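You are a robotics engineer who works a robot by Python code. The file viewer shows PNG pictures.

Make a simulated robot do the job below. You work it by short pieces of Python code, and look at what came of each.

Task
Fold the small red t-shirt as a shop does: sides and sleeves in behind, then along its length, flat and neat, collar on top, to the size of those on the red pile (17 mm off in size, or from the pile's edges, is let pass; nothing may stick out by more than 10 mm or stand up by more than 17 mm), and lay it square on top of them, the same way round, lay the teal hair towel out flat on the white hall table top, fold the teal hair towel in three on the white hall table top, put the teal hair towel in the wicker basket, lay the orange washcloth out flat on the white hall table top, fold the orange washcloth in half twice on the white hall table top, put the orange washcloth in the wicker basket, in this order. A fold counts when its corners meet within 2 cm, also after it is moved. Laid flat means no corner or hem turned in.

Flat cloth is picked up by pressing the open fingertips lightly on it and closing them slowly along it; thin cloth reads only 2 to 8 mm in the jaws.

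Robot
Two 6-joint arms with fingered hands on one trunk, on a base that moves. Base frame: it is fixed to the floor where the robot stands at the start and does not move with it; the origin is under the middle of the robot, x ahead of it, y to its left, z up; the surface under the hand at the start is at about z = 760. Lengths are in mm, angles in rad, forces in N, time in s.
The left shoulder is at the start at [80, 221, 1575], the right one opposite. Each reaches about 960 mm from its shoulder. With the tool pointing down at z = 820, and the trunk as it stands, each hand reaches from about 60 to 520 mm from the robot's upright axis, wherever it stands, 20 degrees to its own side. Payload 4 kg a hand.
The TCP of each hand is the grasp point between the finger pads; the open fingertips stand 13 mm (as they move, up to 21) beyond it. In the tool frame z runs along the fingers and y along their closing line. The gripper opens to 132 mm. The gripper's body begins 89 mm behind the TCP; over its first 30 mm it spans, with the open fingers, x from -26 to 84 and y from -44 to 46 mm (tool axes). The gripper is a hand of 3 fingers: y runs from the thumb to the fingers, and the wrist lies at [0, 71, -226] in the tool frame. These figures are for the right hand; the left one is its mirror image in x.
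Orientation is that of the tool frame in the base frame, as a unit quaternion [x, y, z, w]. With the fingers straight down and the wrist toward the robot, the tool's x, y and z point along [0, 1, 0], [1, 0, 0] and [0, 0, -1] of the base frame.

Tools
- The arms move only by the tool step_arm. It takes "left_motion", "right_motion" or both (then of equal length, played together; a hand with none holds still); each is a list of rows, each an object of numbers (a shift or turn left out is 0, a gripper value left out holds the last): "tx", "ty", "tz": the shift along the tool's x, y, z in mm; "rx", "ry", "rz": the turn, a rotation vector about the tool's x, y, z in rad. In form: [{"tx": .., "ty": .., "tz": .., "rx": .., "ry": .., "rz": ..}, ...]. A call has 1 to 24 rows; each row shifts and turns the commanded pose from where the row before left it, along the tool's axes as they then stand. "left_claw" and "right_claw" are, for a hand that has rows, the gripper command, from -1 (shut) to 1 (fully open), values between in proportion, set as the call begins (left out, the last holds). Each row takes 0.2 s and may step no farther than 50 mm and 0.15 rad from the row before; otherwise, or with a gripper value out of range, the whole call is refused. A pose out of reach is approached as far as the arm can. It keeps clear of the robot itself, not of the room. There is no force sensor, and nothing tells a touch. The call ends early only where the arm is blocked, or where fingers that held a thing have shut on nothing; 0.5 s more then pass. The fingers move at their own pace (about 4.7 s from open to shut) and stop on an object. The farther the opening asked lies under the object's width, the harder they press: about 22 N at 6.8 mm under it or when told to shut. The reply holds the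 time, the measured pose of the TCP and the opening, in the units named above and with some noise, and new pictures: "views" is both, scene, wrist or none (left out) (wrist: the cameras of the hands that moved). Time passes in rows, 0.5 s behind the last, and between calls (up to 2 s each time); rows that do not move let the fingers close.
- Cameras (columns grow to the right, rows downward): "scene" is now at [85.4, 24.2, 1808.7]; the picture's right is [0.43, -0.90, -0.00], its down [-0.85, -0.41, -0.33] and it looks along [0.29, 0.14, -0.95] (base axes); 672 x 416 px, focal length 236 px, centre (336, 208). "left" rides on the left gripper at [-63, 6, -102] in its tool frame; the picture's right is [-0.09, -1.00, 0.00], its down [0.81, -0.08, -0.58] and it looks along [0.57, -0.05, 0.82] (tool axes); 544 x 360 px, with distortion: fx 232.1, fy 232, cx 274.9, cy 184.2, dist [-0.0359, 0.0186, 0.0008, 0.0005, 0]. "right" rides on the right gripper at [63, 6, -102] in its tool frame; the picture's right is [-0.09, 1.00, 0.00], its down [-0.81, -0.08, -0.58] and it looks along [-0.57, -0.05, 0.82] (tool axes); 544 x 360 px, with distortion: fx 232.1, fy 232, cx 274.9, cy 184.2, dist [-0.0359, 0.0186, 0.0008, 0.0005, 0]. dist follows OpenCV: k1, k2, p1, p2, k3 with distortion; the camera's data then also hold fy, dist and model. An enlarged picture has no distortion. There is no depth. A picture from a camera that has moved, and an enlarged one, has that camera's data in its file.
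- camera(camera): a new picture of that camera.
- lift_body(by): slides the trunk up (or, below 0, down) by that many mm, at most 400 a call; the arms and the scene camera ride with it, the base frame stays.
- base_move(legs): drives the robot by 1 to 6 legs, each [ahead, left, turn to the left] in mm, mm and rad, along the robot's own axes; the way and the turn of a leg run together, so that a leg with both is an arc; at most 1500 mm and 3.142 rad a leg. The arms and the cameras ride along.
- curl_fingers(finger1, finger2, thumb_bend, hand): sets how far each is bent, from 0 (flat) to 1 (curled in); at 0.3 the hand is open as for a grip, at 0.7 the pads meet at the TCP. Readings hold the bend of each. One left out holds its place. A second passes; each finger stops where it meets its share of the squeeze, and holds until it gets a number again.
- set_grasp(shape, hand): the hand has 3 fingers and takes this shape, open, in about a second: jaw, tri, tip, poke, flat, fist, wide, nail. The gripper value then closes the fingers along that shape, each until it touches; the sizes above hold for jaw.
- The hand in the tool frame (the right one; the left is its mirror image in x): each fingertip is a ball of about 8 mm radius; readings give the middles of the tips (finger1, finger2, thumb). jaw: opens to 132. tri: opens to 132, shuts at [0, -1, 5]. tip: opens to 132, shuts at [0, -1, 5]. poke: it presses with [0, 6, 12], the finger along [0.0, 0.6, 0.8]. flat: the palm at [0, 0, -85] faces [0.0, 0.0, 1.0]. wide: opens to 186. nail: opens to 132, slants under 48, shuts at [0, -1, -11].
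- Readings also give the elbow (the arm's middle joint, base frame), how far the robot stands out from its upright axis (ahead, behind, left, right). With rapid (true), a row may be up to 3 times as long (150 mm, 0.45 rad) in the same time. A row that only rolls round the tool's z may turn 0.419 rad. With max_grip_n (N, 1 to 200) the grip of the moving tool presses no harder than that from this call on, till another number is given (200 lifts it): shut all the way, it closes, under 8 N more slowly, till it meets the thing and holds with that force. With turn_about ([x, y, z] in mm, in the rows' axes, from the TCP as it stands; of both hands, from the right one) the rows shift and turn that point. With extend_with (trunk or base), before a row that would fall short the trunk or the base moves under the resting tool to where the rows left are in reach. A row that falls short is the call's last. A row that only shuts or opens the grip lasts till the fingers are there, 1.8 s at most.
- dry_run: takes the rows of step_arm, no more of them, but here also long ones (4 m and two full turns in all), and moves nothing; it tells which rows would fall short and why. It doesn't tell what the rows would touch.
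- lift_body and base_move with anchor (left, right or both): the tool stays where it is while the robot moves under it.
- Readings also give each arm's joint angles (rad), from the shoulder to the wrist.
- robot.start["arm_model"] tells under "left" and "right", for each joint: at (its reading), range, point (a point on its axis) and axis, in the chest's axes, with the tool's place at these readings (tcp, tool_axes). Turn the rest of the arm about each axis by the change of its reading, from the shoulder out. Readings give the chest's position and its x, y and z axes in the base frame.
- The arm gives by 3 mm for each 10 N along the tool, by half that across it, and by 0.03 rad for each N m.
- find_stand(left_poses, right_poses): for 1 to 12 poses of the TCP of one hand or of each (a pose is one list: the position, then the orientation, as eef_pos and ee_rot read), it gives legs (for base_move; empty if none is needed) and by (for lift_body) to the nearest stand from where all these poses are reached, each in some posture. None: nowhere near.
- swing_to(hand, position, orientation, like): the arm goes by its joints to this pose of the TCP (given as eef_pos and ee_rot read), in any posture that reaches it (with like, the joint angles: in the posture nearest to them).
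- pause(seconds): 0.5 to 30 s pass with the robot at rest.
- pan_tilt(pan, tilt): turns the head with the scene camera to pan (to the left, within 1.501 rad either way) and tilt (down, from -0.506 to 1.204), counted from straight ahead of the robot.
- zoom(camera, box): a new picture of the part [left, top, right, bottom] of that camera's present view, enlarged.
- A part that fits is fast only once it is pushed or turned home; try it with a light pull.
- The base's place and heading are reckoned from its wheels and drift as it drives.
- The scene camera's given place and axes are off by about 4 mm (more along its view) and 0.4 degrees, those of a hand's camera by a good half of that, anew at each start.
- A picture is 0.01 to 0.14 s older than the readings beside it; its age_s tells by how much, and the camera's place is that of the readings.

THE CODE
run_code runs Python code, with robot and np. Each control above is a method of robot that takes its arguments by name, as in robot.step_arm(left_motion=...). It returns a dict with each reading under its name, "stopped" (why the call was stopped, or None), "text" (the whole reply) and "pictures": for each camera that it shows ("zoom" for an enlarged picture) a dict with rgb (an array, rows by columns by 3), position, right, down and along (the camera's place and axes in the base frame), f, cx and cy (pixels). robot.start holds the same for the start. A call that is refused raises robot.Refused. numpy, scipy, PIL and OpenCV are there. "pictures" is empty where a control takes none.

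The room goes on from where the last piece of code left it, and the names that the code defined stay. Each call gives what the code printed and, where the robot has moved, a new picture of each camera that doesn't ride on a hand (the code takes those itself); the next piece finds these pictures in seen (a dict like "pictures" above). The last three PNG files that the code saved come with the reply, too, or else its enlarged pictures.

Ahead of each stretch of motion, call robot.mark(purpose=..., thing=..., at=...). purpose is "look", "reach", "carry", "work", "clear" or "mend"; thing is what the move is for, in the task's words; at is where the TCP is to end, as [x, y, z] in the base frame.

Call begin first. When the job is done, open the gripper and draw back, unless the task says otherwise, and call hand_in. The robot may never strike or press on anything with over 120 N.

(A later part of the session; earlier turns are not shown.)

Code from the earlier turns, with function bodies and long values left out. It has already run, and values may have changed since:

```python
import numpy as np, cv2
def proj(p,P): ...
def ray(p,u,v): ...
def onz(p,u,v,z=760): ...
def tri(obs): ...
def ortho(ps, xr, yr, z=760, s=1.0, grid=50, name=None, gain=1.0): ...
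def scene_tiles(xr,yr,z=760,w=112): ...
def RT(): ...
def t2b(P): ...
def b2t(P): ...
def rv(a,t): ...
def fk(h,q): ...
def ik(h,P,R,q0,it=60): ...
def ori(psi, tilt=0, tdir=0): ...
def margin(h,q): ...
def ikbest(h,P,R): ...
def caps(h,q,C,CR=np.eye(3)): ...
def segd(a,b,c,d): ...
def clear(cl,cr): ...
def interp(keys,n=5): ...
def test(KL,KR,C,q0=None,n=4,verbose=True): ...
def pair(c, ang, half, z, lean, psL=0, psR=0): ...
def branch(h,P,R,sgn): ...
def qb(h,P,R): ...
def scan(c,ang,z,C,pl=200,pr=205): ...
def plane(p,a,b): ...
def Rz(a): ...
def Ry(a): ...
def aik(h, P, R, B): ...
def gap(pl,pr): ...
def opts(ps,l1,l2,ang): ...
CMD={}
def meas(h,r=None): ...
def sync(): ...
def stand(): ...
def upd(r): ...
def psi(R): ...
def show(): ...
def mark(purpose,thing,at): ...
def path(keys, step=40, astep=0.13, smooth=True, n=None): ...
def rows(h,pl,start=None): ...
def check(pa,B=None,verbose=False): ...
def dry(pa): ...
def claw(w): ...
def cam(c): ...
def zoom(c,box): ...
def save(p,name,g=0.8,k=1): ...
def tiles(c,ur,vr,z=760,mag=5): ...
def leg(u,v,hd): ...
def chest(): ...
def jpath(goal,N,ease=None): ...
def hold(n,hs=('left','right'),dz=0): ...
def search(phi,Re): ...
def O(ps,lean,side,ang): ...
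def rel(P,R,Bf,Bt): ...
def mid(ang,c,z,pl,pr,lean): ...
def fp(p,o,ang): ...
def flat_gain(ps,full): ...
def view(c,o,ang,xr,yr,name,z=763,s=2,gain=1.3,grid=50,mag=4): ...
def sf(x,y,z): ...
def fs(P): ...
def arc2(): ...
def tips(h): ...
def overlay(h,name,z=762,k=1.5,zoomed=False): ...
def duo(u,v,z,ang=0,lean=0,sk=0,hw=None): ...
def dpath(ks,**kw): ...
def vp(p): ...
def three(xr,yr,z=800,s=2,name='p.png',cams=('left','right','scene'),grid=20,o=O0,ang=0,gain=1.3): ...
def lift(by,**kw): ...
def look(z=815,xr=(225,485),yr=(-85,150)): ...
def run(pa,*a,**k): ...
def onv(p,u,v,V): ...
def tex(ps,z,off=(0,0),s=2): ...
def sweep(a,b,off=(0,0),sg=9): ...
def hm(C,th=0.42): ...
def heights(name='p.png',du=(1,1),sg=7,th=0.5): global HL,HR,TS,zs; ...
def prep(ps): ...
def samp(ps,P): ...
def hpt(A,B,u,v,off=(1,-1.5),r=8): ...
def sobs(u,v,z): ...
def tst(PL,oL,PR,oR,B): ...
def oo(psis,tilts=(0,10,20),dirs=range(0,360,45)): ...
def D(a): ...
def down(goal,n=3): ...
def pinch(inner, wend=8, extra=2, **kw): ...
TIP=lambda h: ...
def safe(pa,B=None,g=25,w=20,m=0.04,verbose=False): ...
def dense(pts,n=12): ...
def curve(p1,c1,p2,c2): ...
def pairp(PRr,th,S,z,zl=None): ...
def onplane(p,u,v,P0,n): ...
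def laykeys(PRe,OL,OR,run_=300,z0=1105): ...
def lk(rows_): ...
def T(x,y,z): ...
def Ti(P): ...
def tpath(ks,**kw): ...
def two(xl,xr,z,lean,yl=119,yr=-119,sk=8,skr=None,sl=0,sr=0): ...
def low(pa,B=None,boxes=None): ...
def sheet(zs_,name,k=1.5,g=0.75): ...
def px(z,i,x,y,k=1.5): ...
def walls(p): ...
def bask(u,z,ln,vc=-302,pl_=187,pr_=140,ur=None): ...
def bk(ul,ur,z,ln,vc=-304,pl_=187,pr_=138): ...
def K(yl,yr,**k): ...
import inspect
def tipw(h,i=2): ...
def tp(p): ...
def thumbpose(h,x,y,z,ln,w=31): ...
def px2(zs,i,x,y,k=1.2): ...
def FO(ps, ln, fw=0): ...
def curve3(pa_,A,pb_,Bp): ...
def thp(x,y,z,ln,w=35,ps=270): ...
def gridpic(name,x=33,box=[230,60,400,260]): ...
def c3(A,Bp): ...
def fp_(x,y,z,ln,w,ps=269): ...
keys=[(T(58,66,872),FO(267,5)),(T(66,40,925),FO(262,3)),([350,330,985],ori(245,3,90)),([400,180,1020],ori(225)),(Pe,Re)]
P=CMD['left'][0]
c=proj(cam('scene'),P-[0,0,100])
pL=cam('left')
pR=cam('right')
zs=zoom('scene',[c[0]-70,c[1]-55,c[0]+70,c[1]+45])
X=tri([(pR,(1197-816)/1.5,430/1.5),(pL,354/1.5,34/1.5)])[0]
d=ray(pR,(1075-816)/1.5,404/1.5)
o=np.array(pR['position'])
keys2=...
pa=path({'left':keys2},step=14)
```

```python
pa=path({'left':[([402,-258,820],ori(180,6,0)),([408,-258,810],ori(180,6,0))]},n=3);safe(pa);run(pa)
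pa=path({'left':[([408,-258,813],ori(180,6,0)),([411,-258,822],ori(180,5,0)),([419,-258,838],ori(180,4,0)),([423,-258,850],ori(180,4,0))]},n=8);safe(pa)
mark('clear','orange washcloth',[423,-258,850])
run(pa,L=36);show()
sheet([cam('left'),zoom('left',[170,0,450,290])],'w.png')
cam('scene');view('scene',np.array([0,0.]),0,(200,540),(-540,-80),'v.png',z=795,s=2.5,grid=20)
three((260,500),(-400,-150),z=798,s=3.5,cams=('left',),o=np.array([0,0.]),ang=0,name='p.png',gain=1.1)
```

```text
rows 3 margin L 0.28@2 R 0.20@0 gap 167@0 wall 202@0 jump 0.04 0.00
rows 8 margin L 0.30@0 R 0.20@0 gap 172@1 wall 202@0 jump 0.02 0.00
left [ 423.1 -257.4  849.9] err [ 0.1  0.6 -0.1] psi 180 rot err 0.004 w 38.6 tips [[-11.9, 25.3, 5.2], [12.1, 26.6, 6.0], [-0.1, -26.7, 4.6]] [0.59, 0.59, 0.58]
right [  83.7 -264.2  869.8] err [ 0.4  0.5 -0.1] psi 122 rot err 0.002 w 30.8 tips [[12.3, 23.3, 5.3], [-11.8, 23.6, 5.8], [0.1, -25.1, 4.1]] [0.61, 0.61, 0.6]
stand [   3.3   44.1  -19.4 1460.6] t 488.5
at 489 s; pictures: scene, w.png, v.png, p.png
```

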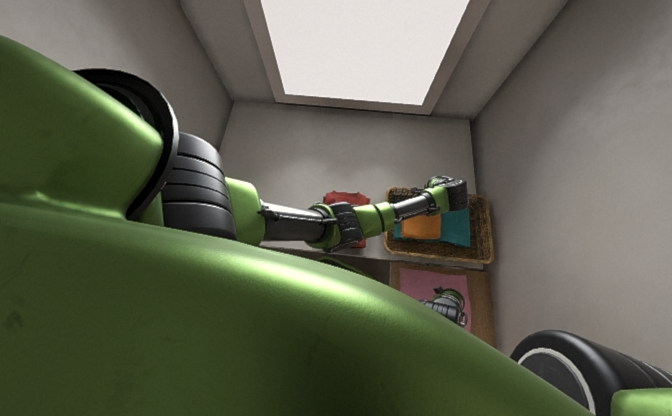

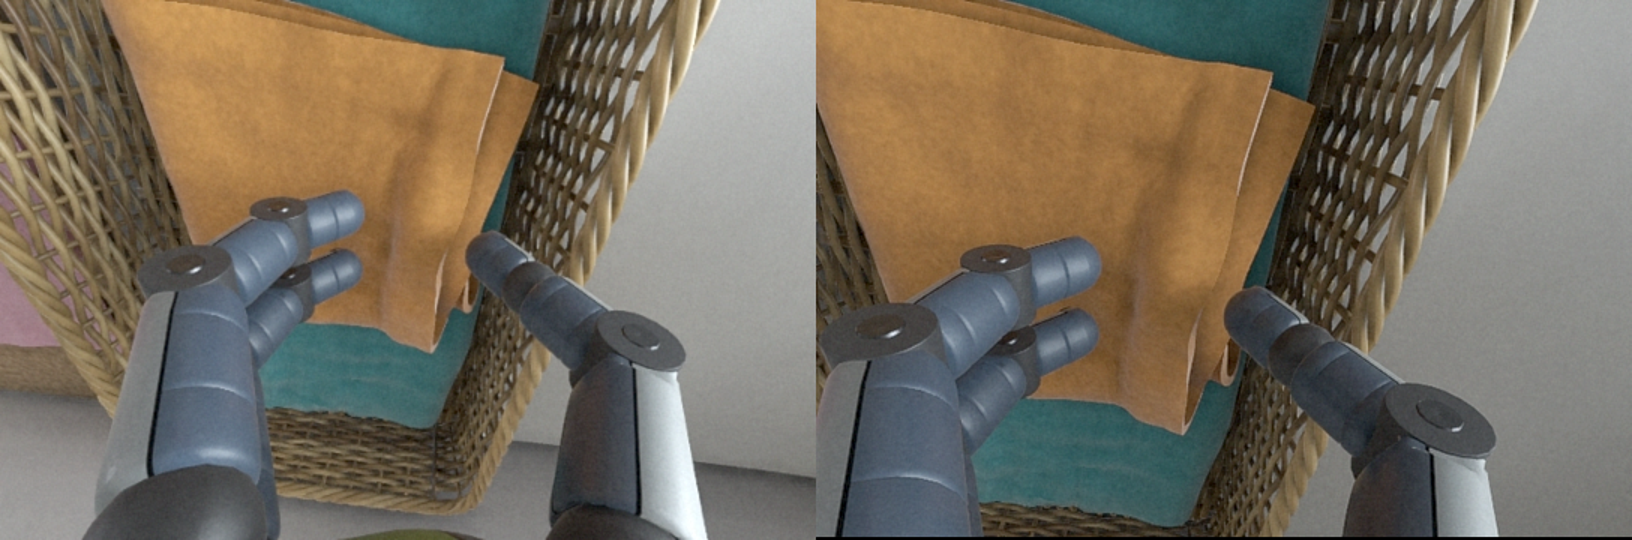

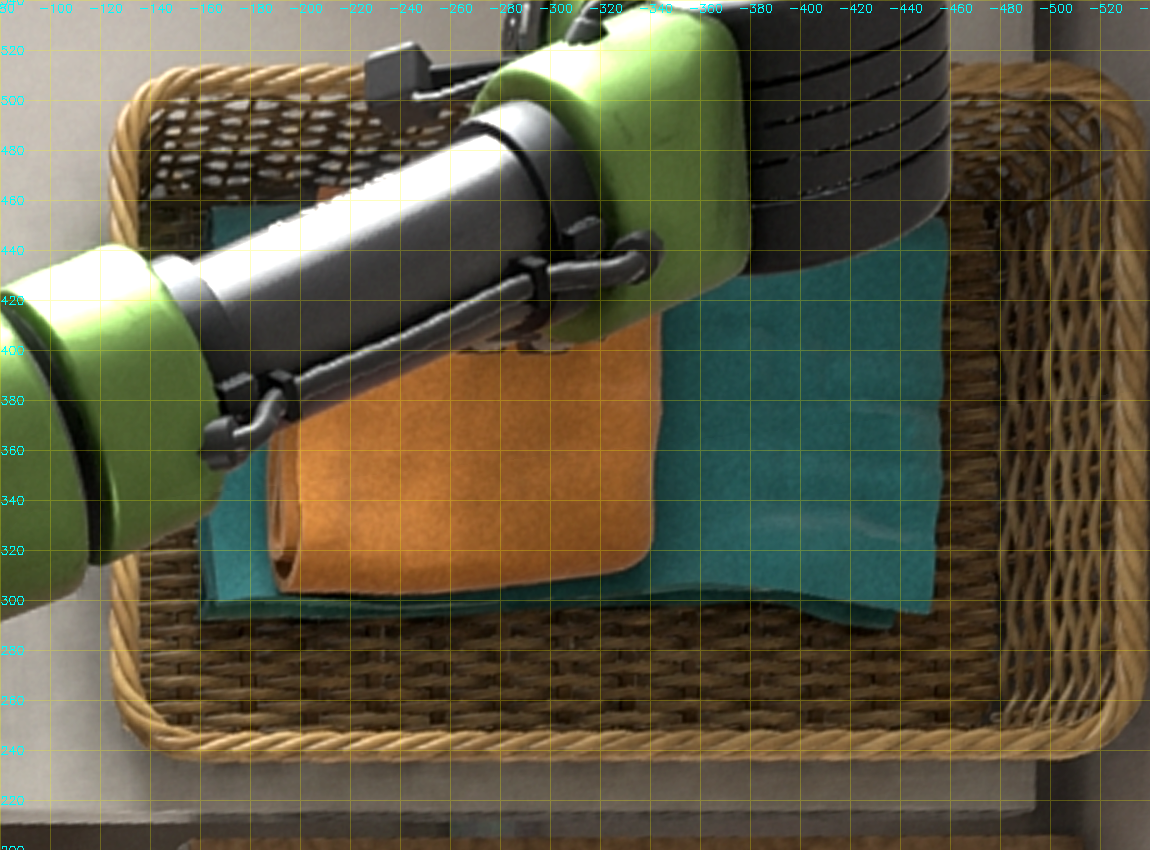

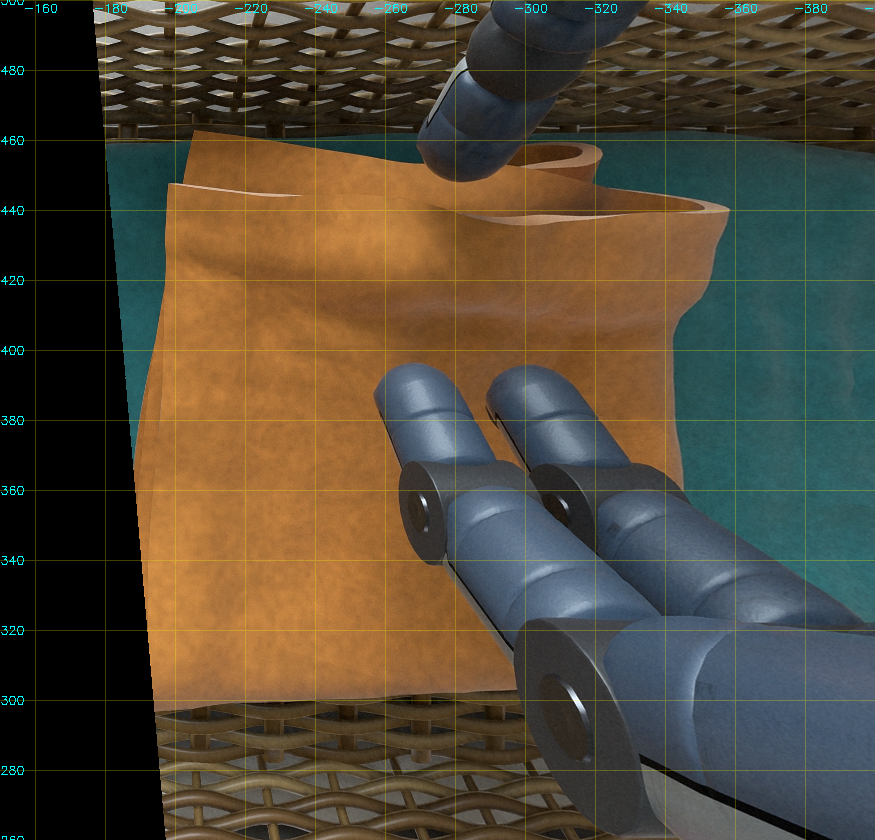

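```python
zA=zoom('left',[300,15,390,85]);zA2=zoom('left',[260,180,340,250]);sheet([zA,zA2],'a.png',k=1.5)
pa=path({'left':[([428,-245,885],ori(183,3,0)),([460,-160,935],ori(192,0,0)),([480,-90,950],ori(200,0,0))]},step=35);safe(pa);low(pa)
mark('clear','orange washcloth',[480,-90,950]);run(pa);show()
cam('scene');view('scene',np.array([0,0.]),0,(200,540),(-540,-80),'v.png',z=798,s=2.5,grid=20)
save(cam('left'),'b.png',0.8,2)
```

```text
rows 7 margin L 0.37@6 R 0.20@0 gap 180@0 wall 202@0 jump 0.11 0.00
clear of table, pile, basket [166, 173, 74]
left [480.8 -88.9 949.3] err [ 0.8  1.1 -0.7] psi 200 rot err 0.005 w 38.6 tips [[-11.9, 25.3, 5.2], [12.1, 26.6, 6.0], [-0.1, -26.7, 4.6]] [0.59, 0.59, 0.58]
right [  83.7 -263.7  870. ] err [0.3 1.  0.1] psi 122 rot err 0.002 w 30.8 tips [[12.3, 23.3, 5.3], [-11.8, 23.6, 5.8], [0.1, -25.1, 4.1]] [0.61, 0.61, 0.6]
stand [   3.3   44.1  -19.4 1460.6] t 490.7
at 491 s; pictures: scene, a.png, v.png, b.png
```

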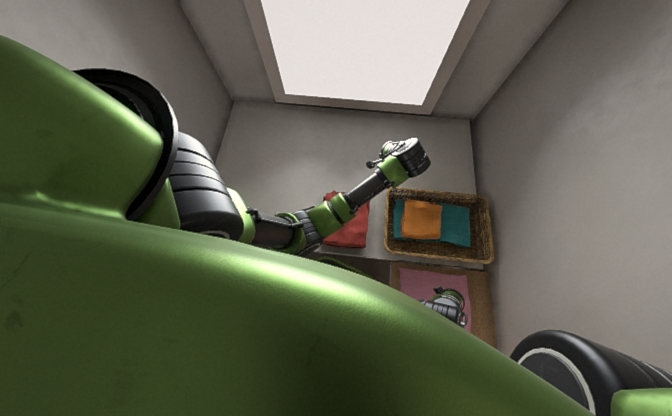

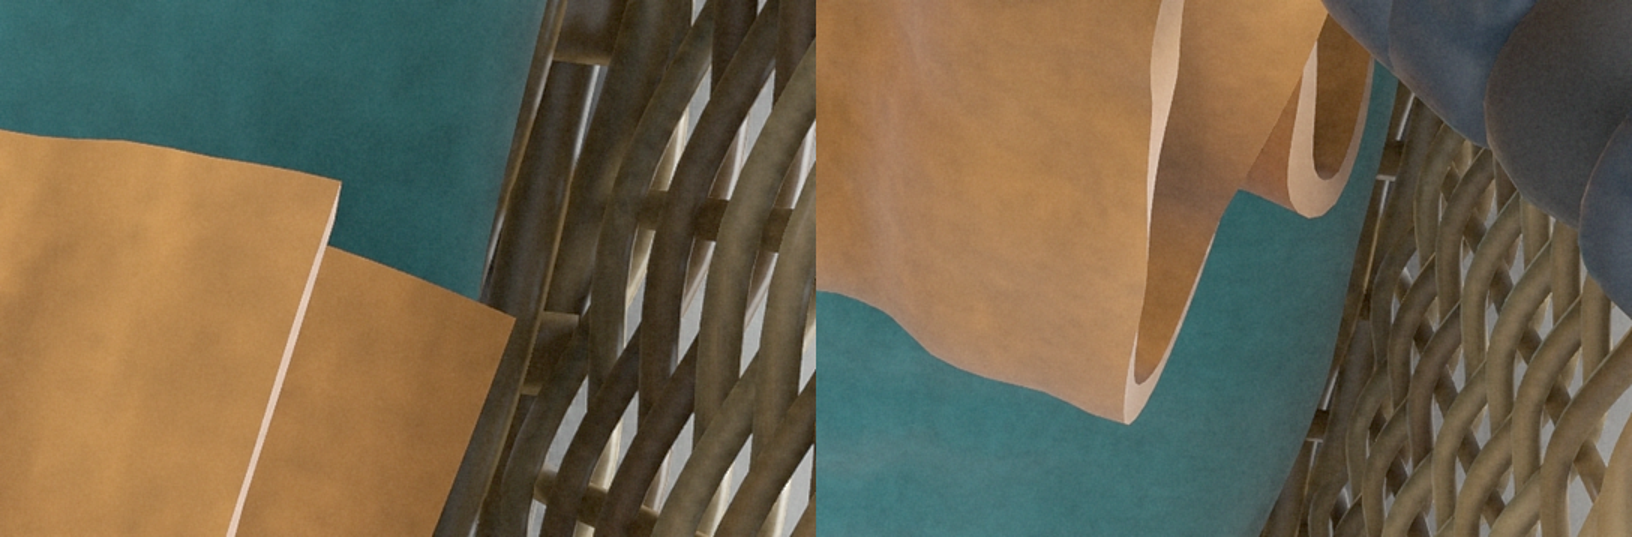

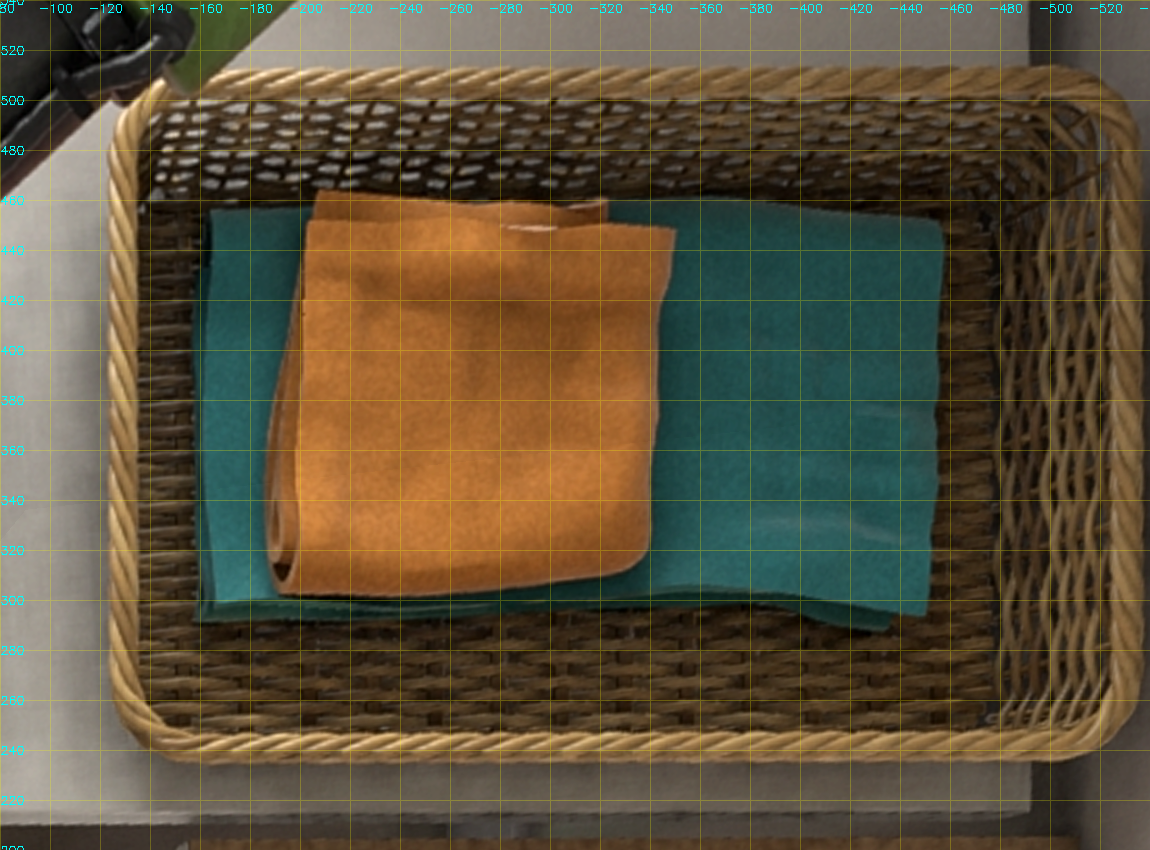

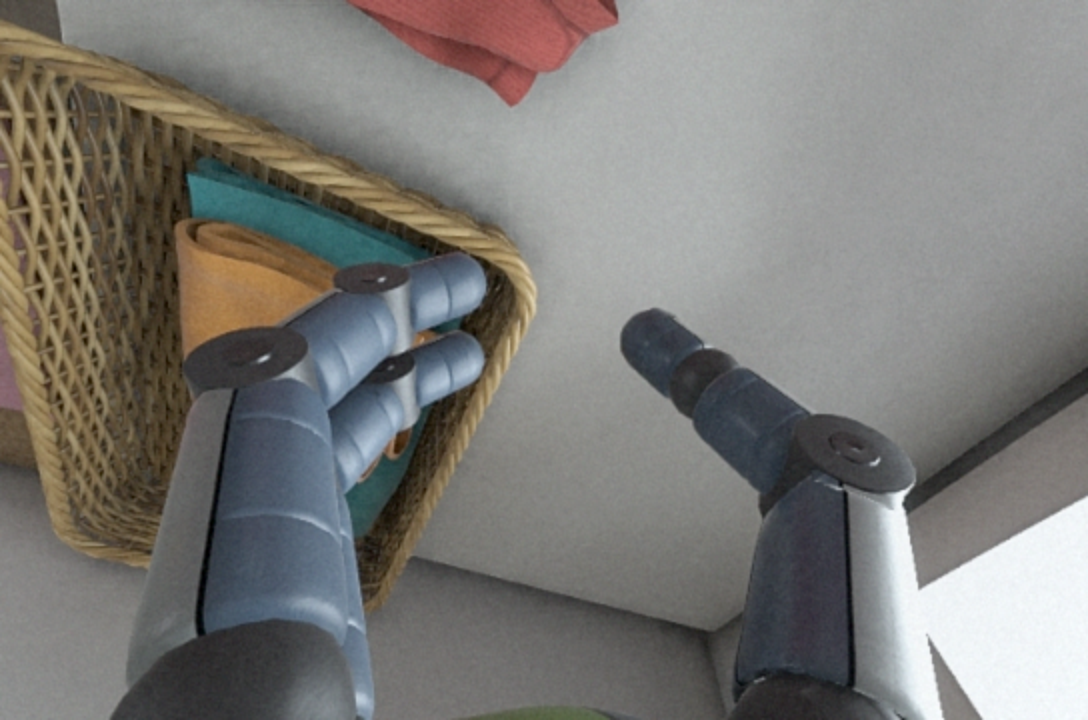

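```python
pa=path({'left':[([500,-85,950],ori(197,0,0))]},n=10);safe(pa)
run(pa,L=110);show()
pL=cam('left');c2=proj(pL,[445,-260,800]);print(c2)
zl=zoom('left',[c2[0]-55,c2[1]-50,c2[0]+55,c2[1]+50]);save(zl,'a.png',0.65,2.5)
c=proj(cam('scene'),[430,-270,800]);zs=zoom('scene',[c[0]-26,c[1]-16,c[0]+26,c[1]+16]);save(zs,'b.png',0.7,2)
save(pL,'c.png',0.8,2)
```

```text
rows 10 margin L 0.37@0 R 0.20@0 gap 255@0 wall 202@0 jump 0.01 0.00
left [501.1 -83.7 949.9] err [ 1.1  1.3 -0.1] psi 197 rot err 0.006 w 110.3 tips [[-11.4, 62.3, 6.6], [11.5, 62.9, 4.8], [0.2, -64.1, 4.5]] [0.37, 0.37, 0.37]
right [  83.9 -263.7  869.9] err [0.5 0.9 0. ] psi 122 rot err 0.002 w 30.8 tips [[12.3, 23.3, 5.3], [-11.8, 23.6, 5.8], [0.1, -25.1, 4.1]] [0.61, 0.61, 0.6]
stand [   3.3   44.1  -19.4 1460.6] t 493.1
[191.6 201.6]
at 493 s; pictures: scene, a.png, b.png, c.png
```

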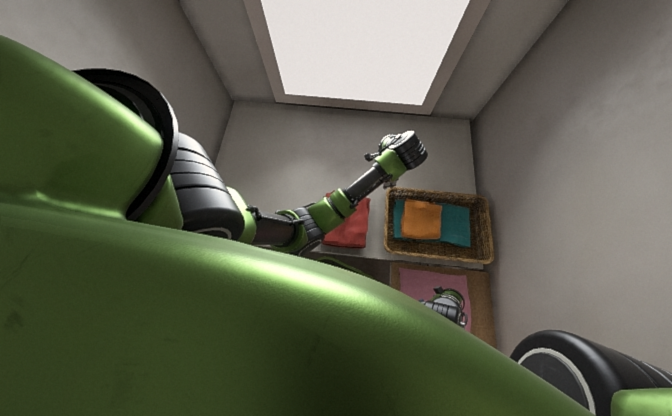

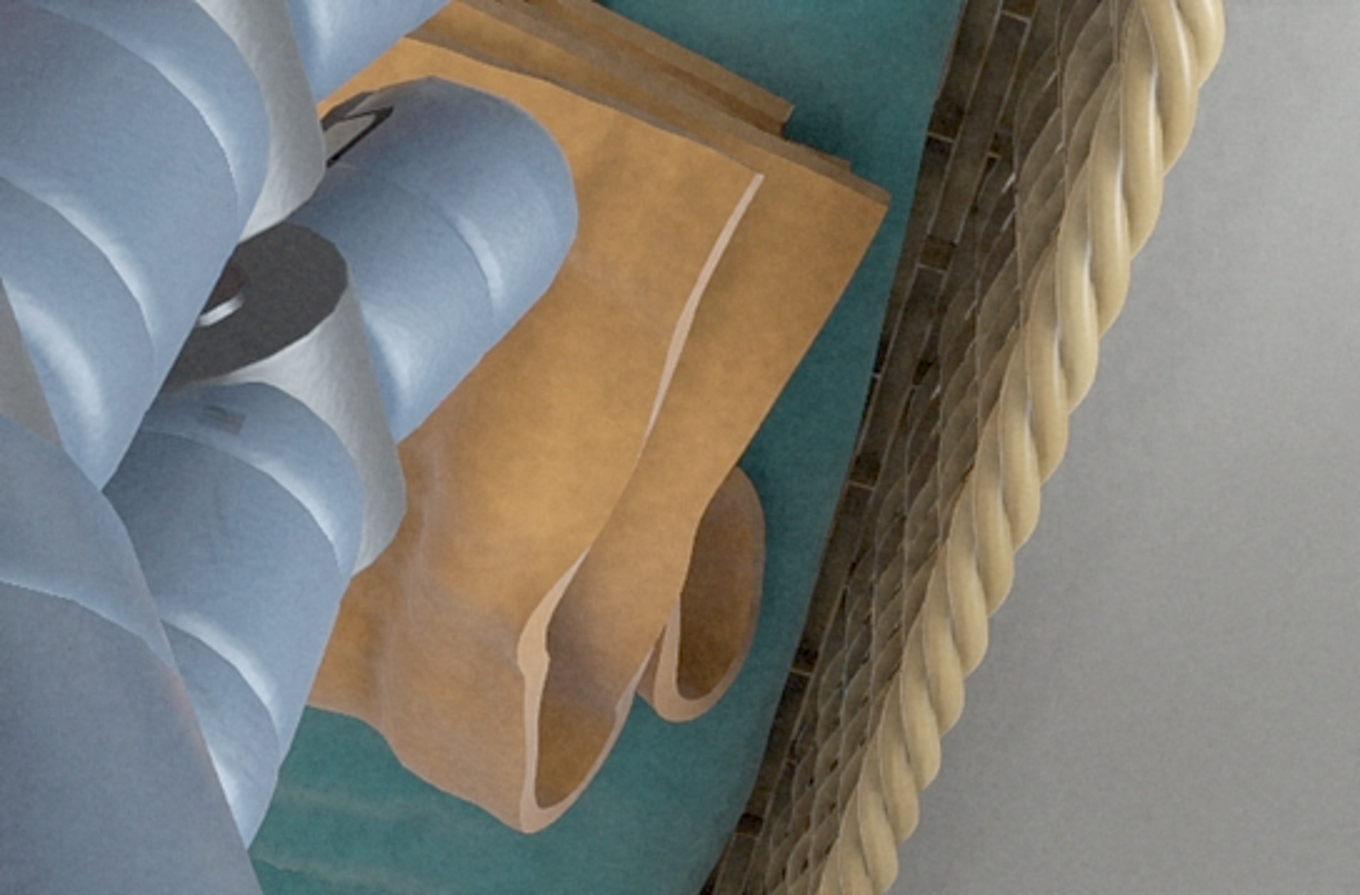

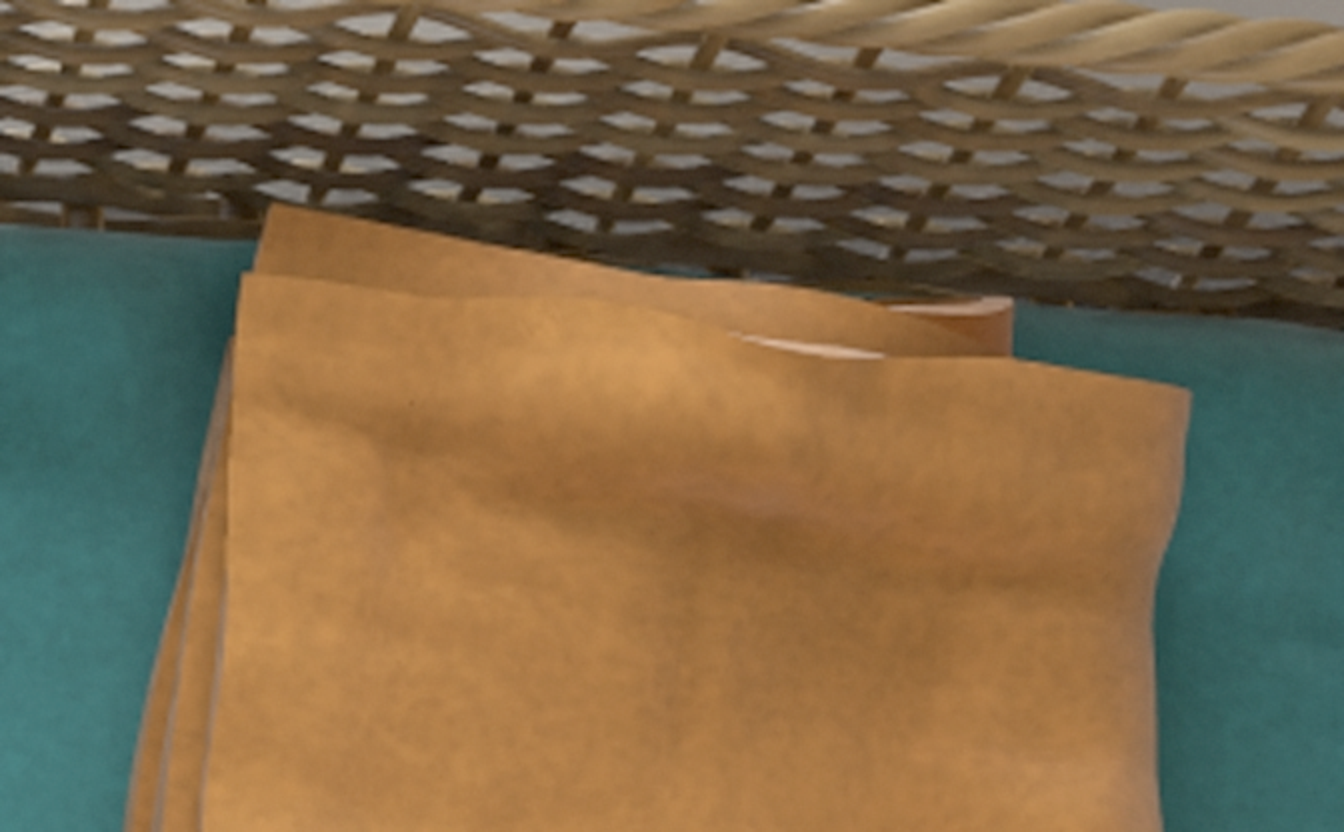

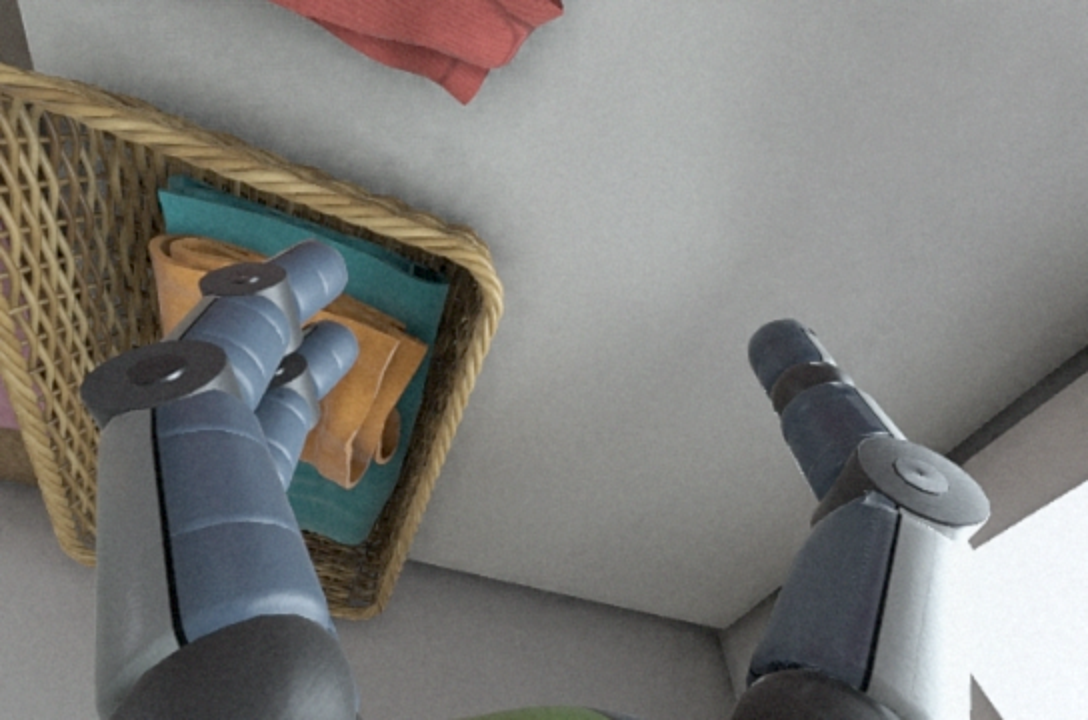

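```python
L_=lambda x,y:(zl,x/2.5,y/2.5);S_=lambda x,y:(zs,x/2,y/2)
for nm,o in [('NR',[L_(760,177),S_(243,272),(zA,340/1.5,182/1.5)]),('FR',[L_(888,205),S_(273,204),(zA,515/1.5,318/1.5)]),
             ('upper tube',[L_(530,830),S_(1190,390),(zA2,(1130-816)/1.5,422/1.5)]),('lower tube',[L_(678,720),S_(1012,305),(zA2,(1310-816)/1.5,216/1.5)])]:
    X,e=tri(o);print(nm,X,np.round(e,1),tri([o[0],o[2]])[0])
for z in(784,788,792,796,800):print(z,'NL',onz(*L_(792,110),z),'FL',onz(*L_(850,165),z))
z4=zoom('left',[185,150,225,185]);save(z4,'a.png',0.6,2.5)
```

```text
NR [ 446.2 -198.7  810.1] [0.8 1.6 1. ] [ 446.1 -197.9  809.8]
FR [ 463.4 -206.5  796.7] [1.2 2.1 1. ] [ 463.2 -205.5  796.3]
upper tube [ 438.7 -341.   815.5] [1.9 2.5 1.1] [ 438.  -333.8  820.3]
lower tube [ 455.7 -320.   801.9] [1.5 2.2 1.1] [ 454.8 -316.4  804.4]
784 NL [ 445.1 -202.9  784. ] FL [ 455.3 -209.1  784. ]
788 NL [ 445.6 -200.3  788. ] FL [ 455.6 -206.4  788. ]
792 NL [ 446.1 -197.6  792. ] FL [ 456.  -203.6  792. ]
796 NL [ 446.5 -195.   796. ] FL [ 456.3 -200.9  796. ]
800 NL [ 447.  -192.3  800. ] FL [ 456.6 -198.1  800. ]
at 493 s; pictures: a.png
```

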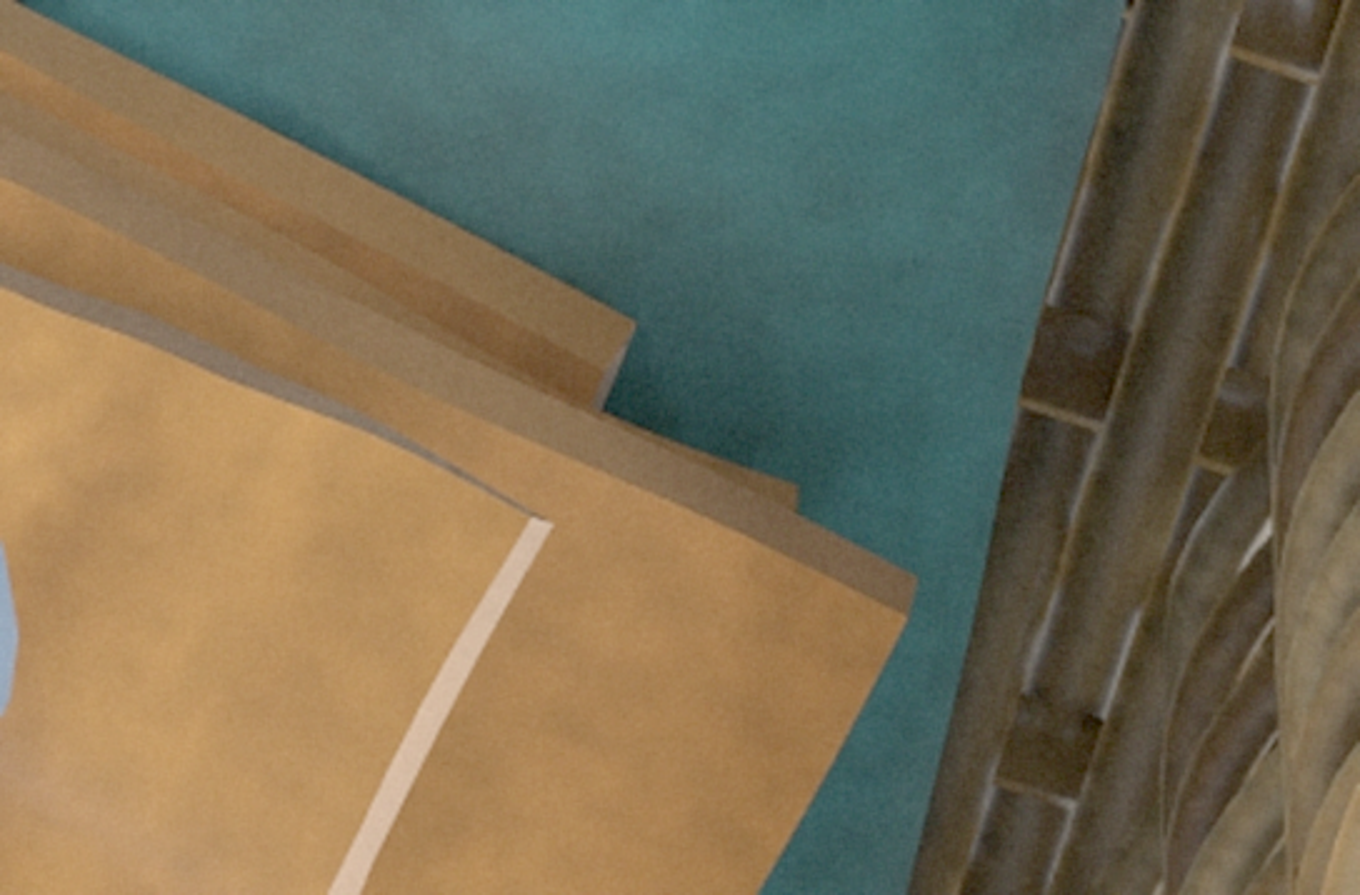

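```python
def fpos(u,v,z,ln=-16,w=12,ps=183,side=0):
    R=ori(ps,ln,0);return (np.array([u,v,z],float)-R@np.array([0,(w+16.5)/2,5.0]),R)
for u,v in[(430,-262),(438,-300),(438,-215)]:
    P,R=fpos(u,v,795);print(P,'thumb',P+R@[0,-14,4],'knuckle',P+R@[0,-50,-43],'dist',P+R@[0,-28,-12],tst(P,R,*CMD['right'],stand()))
pa=path({'left':[([465,-150,935],ori(190,-8,0)),([440,-235,895],ori(185,-14,0)),fpos(428,-262,850)]},n=18);check(pa);low(pa)
for i in range(0,18,2):
    P,R=pa['left'][i];w=max(12,110-5.6*(i-1));print(np.round(P),w,np.round(P+R@[0,-(w+17)/2,4]),np.round(P+R@[0,(w+17)/2,4]))
```

```text
[ 442.3 -261.3  803.7] thumb [ 456.8 -260.5  803.7] knuckle [ 478.4 -258.6  858.8] dist [ 465.9 -259.8  823. ] L [-0.92, 0.46, 0.79, -1.05, -1.17, -1.43] 0.16 R [-0.0, -0.95, 2.29, -0.56, -0.84, -2.2] 0.20 gap 129 wall 202
[ 450.3 -299.3  803.7] thumb [ 464.8 -298.5  803.7] knuckle [ 486.4 -296.6  858.8] dist [ 473.9 -297.8  823. ] L [-0.92, 0.73, 0.3, -1.14, -1.07, -1.2] -0.04 R [-0.0, -0.95, 2.29, -0.56, -0.84, -2.2] 0.20 gap 135 wall 167
[ 450.3 -214.3  803.7] thumb [ 464.8 -213.5  803.7] knuckle [ 486.4 -211.6  858.8] dist [ 473.9 -212.8  823. ] L [-0.87, 0.3, 1.04, -1.02, -1.18, -1.53] 0.36 R [-0.0, -0.95, 2.29, -0.56, -0.84, -2.2] 0.20 gap 146 wall 202
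rows 18 margin L 0.40@17 R 0.20@0 gap 136@17 wall 202@0 jump 0.07 0.00
clear of table, pile, basket [141, 166, 49]
[493. -95. 948.] 115.6 [557. -77. 946.] [ 430. -114.  943.]
[ 481. -116.  944.] 104.4 [ 540. -102.  944.] [ 423. -130.  936.]
[ 470. -137.  939.] 93.2 [ 525. -126.  941.] [ 417. -148.  929.]
[ 462. -158.  932.] 82.0 [ 511. -150.  936.] [ 414. -166.  921.]
[ 453. -180.  925.] 70.80000000000001 [ 497. -174.  928.] [ 411. -187.  913.]
[ 446. -203.  915.] 59.6 [ 484. -198.  919.] [ 409. -208.  903.]
[ 441. -223.  903.] 48.400000000000006 [ 474. -220.  907.] [ 410. -227.  892.]
[ 440. -241.  890.] 37.2 [ 467. -239.  892.] [ 415. -243.  879.]
[ 440. -255.  870.] 26.0 [ 462. -254.  872.] [ 421. -256.  860.]
at 493 s; pictures: none, as the robot has not moved
```

```python
fq=lambda u,v,z,ps=183:fpos(u,v,z,-22,2,ps)
mark('mend','orange washcloth',fq(428,-262,796)[0])
lift(-35)
pa=path({'left':[([470,-140,920],ori(191,-10,0)),([440,-225,895],ori(185,-19,0)),fq(426,-260,850)]},n=20);safe(pa);low(pa)
run(pa,L=0);show()
zl=zoom('left',[130,0,450,290]);save(zl,'a.png',0.7,2.5)
p=cam('left');three((280,490),(-380,-160),z=800,s=3.5,cams=('left',),o=np.array([0,0.]),ang=0,name='p.png',gain=1.1)
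```

```text
rows 20 margin L 0.43@0 R 0.20@0 gap 117@19 wall 202@0 jump 0.06 0.00
clear of table, pile, basket [138, 142, 46]
left [ 433.3 -258.   858.7] err [0.6 1.5 0.6] psi 183 rot err 0.004 w 0.0 tips [[-11.1, 2.1, 3.8], [12.6, 3.6, 4.1], [0.1, -1.2, 2.3]] [0.72, 0.72, 0.71]
right [  83.8 -263.9  834.9] err [0.5 0.7 0.2] psi 122 rot err 0.002 w 30.8 tips [[12.3, 23.3, 5.3], [-11.8, 23.6, 5.8], [0.1, -25.1, 4.1]] [0.61, 0.61, 0.6]
stand [   3.3   44.1  -19.4 1425.4] t 499.0
at 499 s; pictures: scene, a.png, p.png
```

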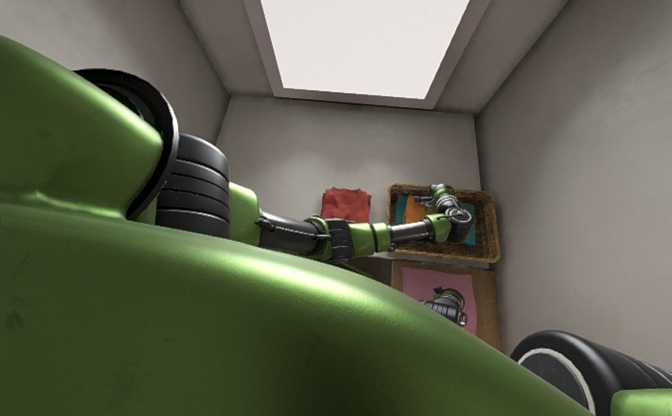

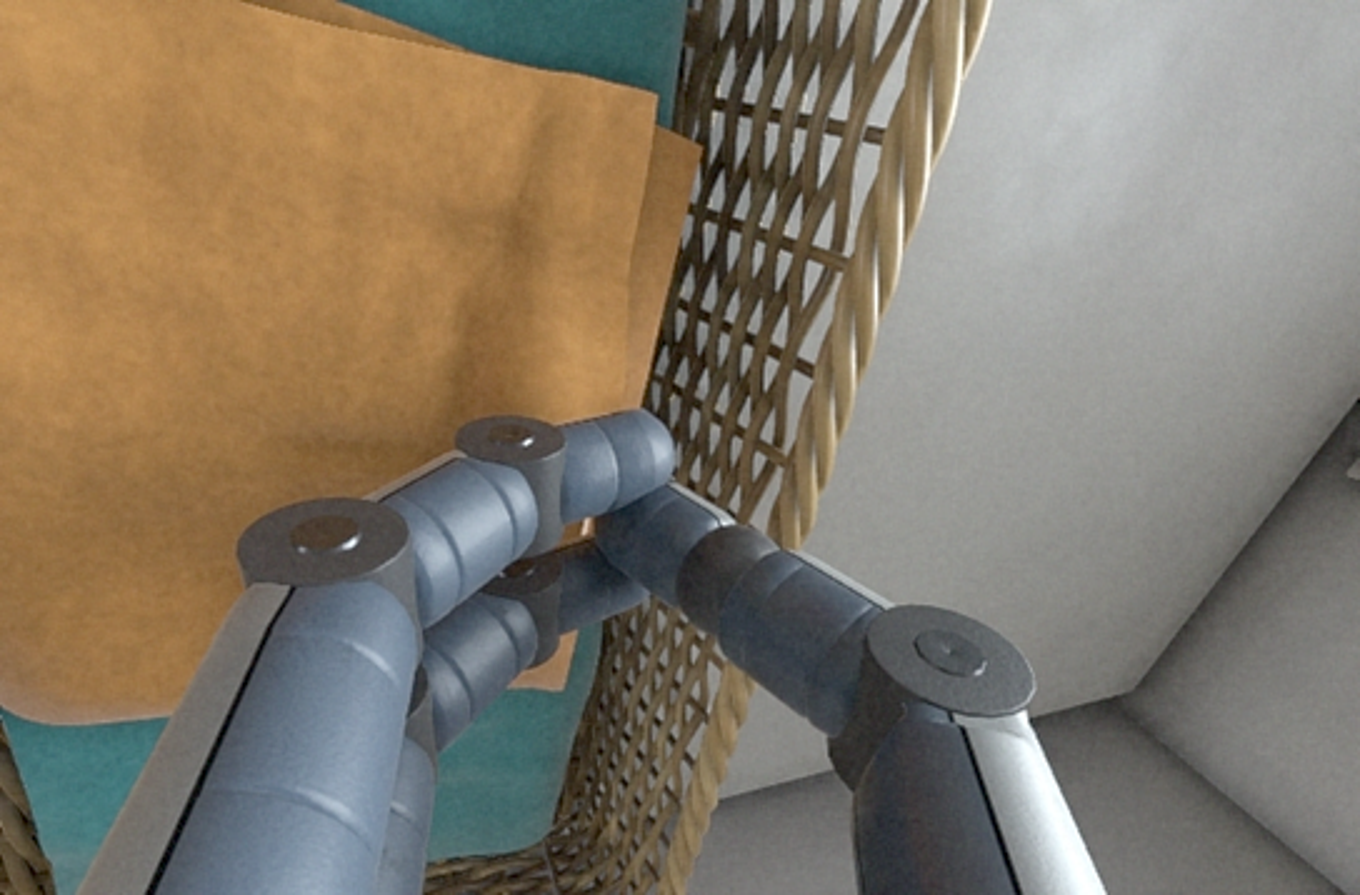

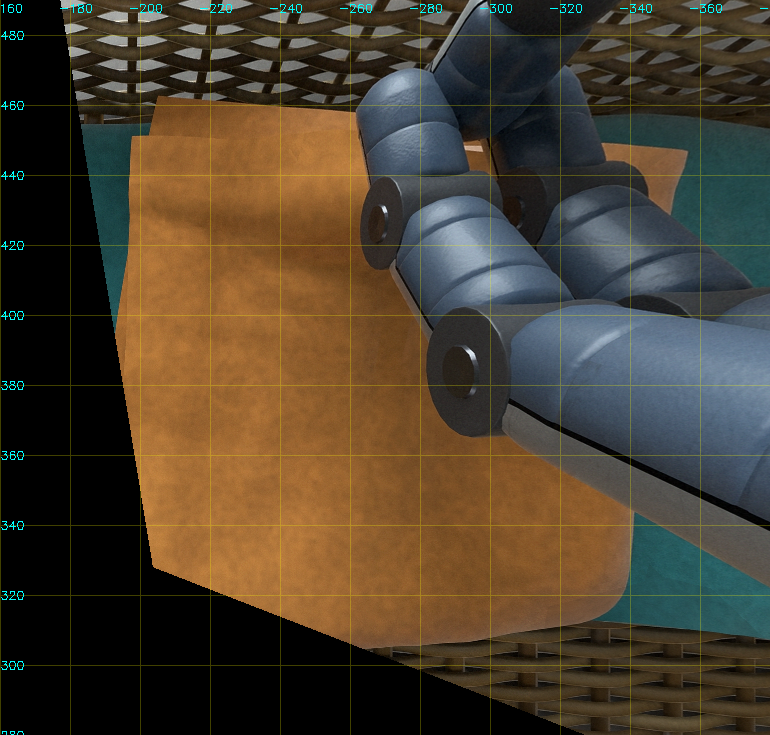

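```python
def fq(u,v,z,ps=183,ln=-22):
    R=ori(ps,ln,0);return (np.array([u,v,z],float)-R@np.array([0,3,4.0]),R)
pl=path({'left':[fq(429,-260,822),fq(429,-260,795)]},step=11)['left'];pl+=[pl[-1]]
safe({'left':pl});run({'left':pl});show();a=zoom('left',[130,0,450,290])
pl=path({'left':[fq(429,-262,826),fq(433,-283,838),fq(436,-300,830),fq(436,-301,796)]},step=12)['left'];pl+=[pl[-1]]
safe({'left':pl});run({'left':pl});show();b=zoom('left',[130,0,450,290])
pl=path({'left':[fq(436,-300,830),fq(432,-270,855),fq(425,-225,868)]},step=22)['left']
safe({'left':pl});run({'left':pl});show()
sheet([a,b,zoom('left',[130,0,450,290]),cam('left')],'w.png')
cam('scene');view('scene',np.array([0,0.]),0,(260,520),(-400,-140),'v.png',z=800,s=3.5,grid=20)
```

```text
rows 7 margin L 0.28@5 R 0.20@0 gap 103@5 wall 202@0 jump 0.05 0.00
left [ 430.7 -259.2  803. ] err [0.4 0.7 3.2] psi 183 rot err 0.004 w 0.0 tips [[-11.7, 1.9, 4.1], [12.2, 2.8, 4.6], [0.7, 0.1, 1.3]] [0.73, 0.73, 0.72]
right [  83.3 -263.7  835. ] err [-0.1  0.9  0.3] psi 122 rot err 0.000 w 30.8 tips [[12.3, 23.3, 5.3], [-11.8, 23.6, 5.8], [0.1, -25.1, 4.1]] [0.61, 0.61, 0.6]
stand [   3.3   44.1  -19.4 1425.5] t 500.7
rows 11 margin L 0.08@9 R 0.20@0 gap 105@0 wall 165@9 jump 0.10 0.00
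left [ 438.1 -300.1  803.3] err [0.8 0.7 2.5] psi 183 rot err 0.004 w 0.0 tips [[-12.5, 2.0, 3.3], [11.8, 1.3, 2.9], [0.2, 1.2, 1.2]] [0.73, 0.73, 0.73]
right [  83.4 -263.8  835. ] err [0.  0.9 0.3] psi 122 rot err 0.002 w 30.8 tips [[12.3, 23.3, 5.3], [-11.8, 23.6, 5.8], [0.1, -25.1, 4.1]] [0.61, 0.61, 0.6]
stand [   3.2   44.1  -19.4 1425.5] t 503.3
rows 6 margin L 0.17@0 R 0.20@0 gap 110@0 wall 166@0 jump 0.16 0.00
left [ 427.3 -223.5  873.3] err [1.  1.3 0.5] psi 183 rot err 0.003 w 0.0 tips [[-11.9, 5.0, 4.1], [11.2, 4.9, 4.6], [-0.1, -2.0, 1.4]] [0.71, 0.71, 0.73]
right [  83.8 -263.7  835. ] err [0.4 0.9 0.3] psi 122 rot err 0.002 w 30.8 tips [[12.3, 23.3, 5.3], [-11.8, 23.6, 5.8], [0.1, -25.1, 4.1]] [0.61, 0.61, 0.6]
stand [   3.3   44.1  -19.4 1425.4] t 505.2
at 505 s; pictures: scene, w.png, v.png
```

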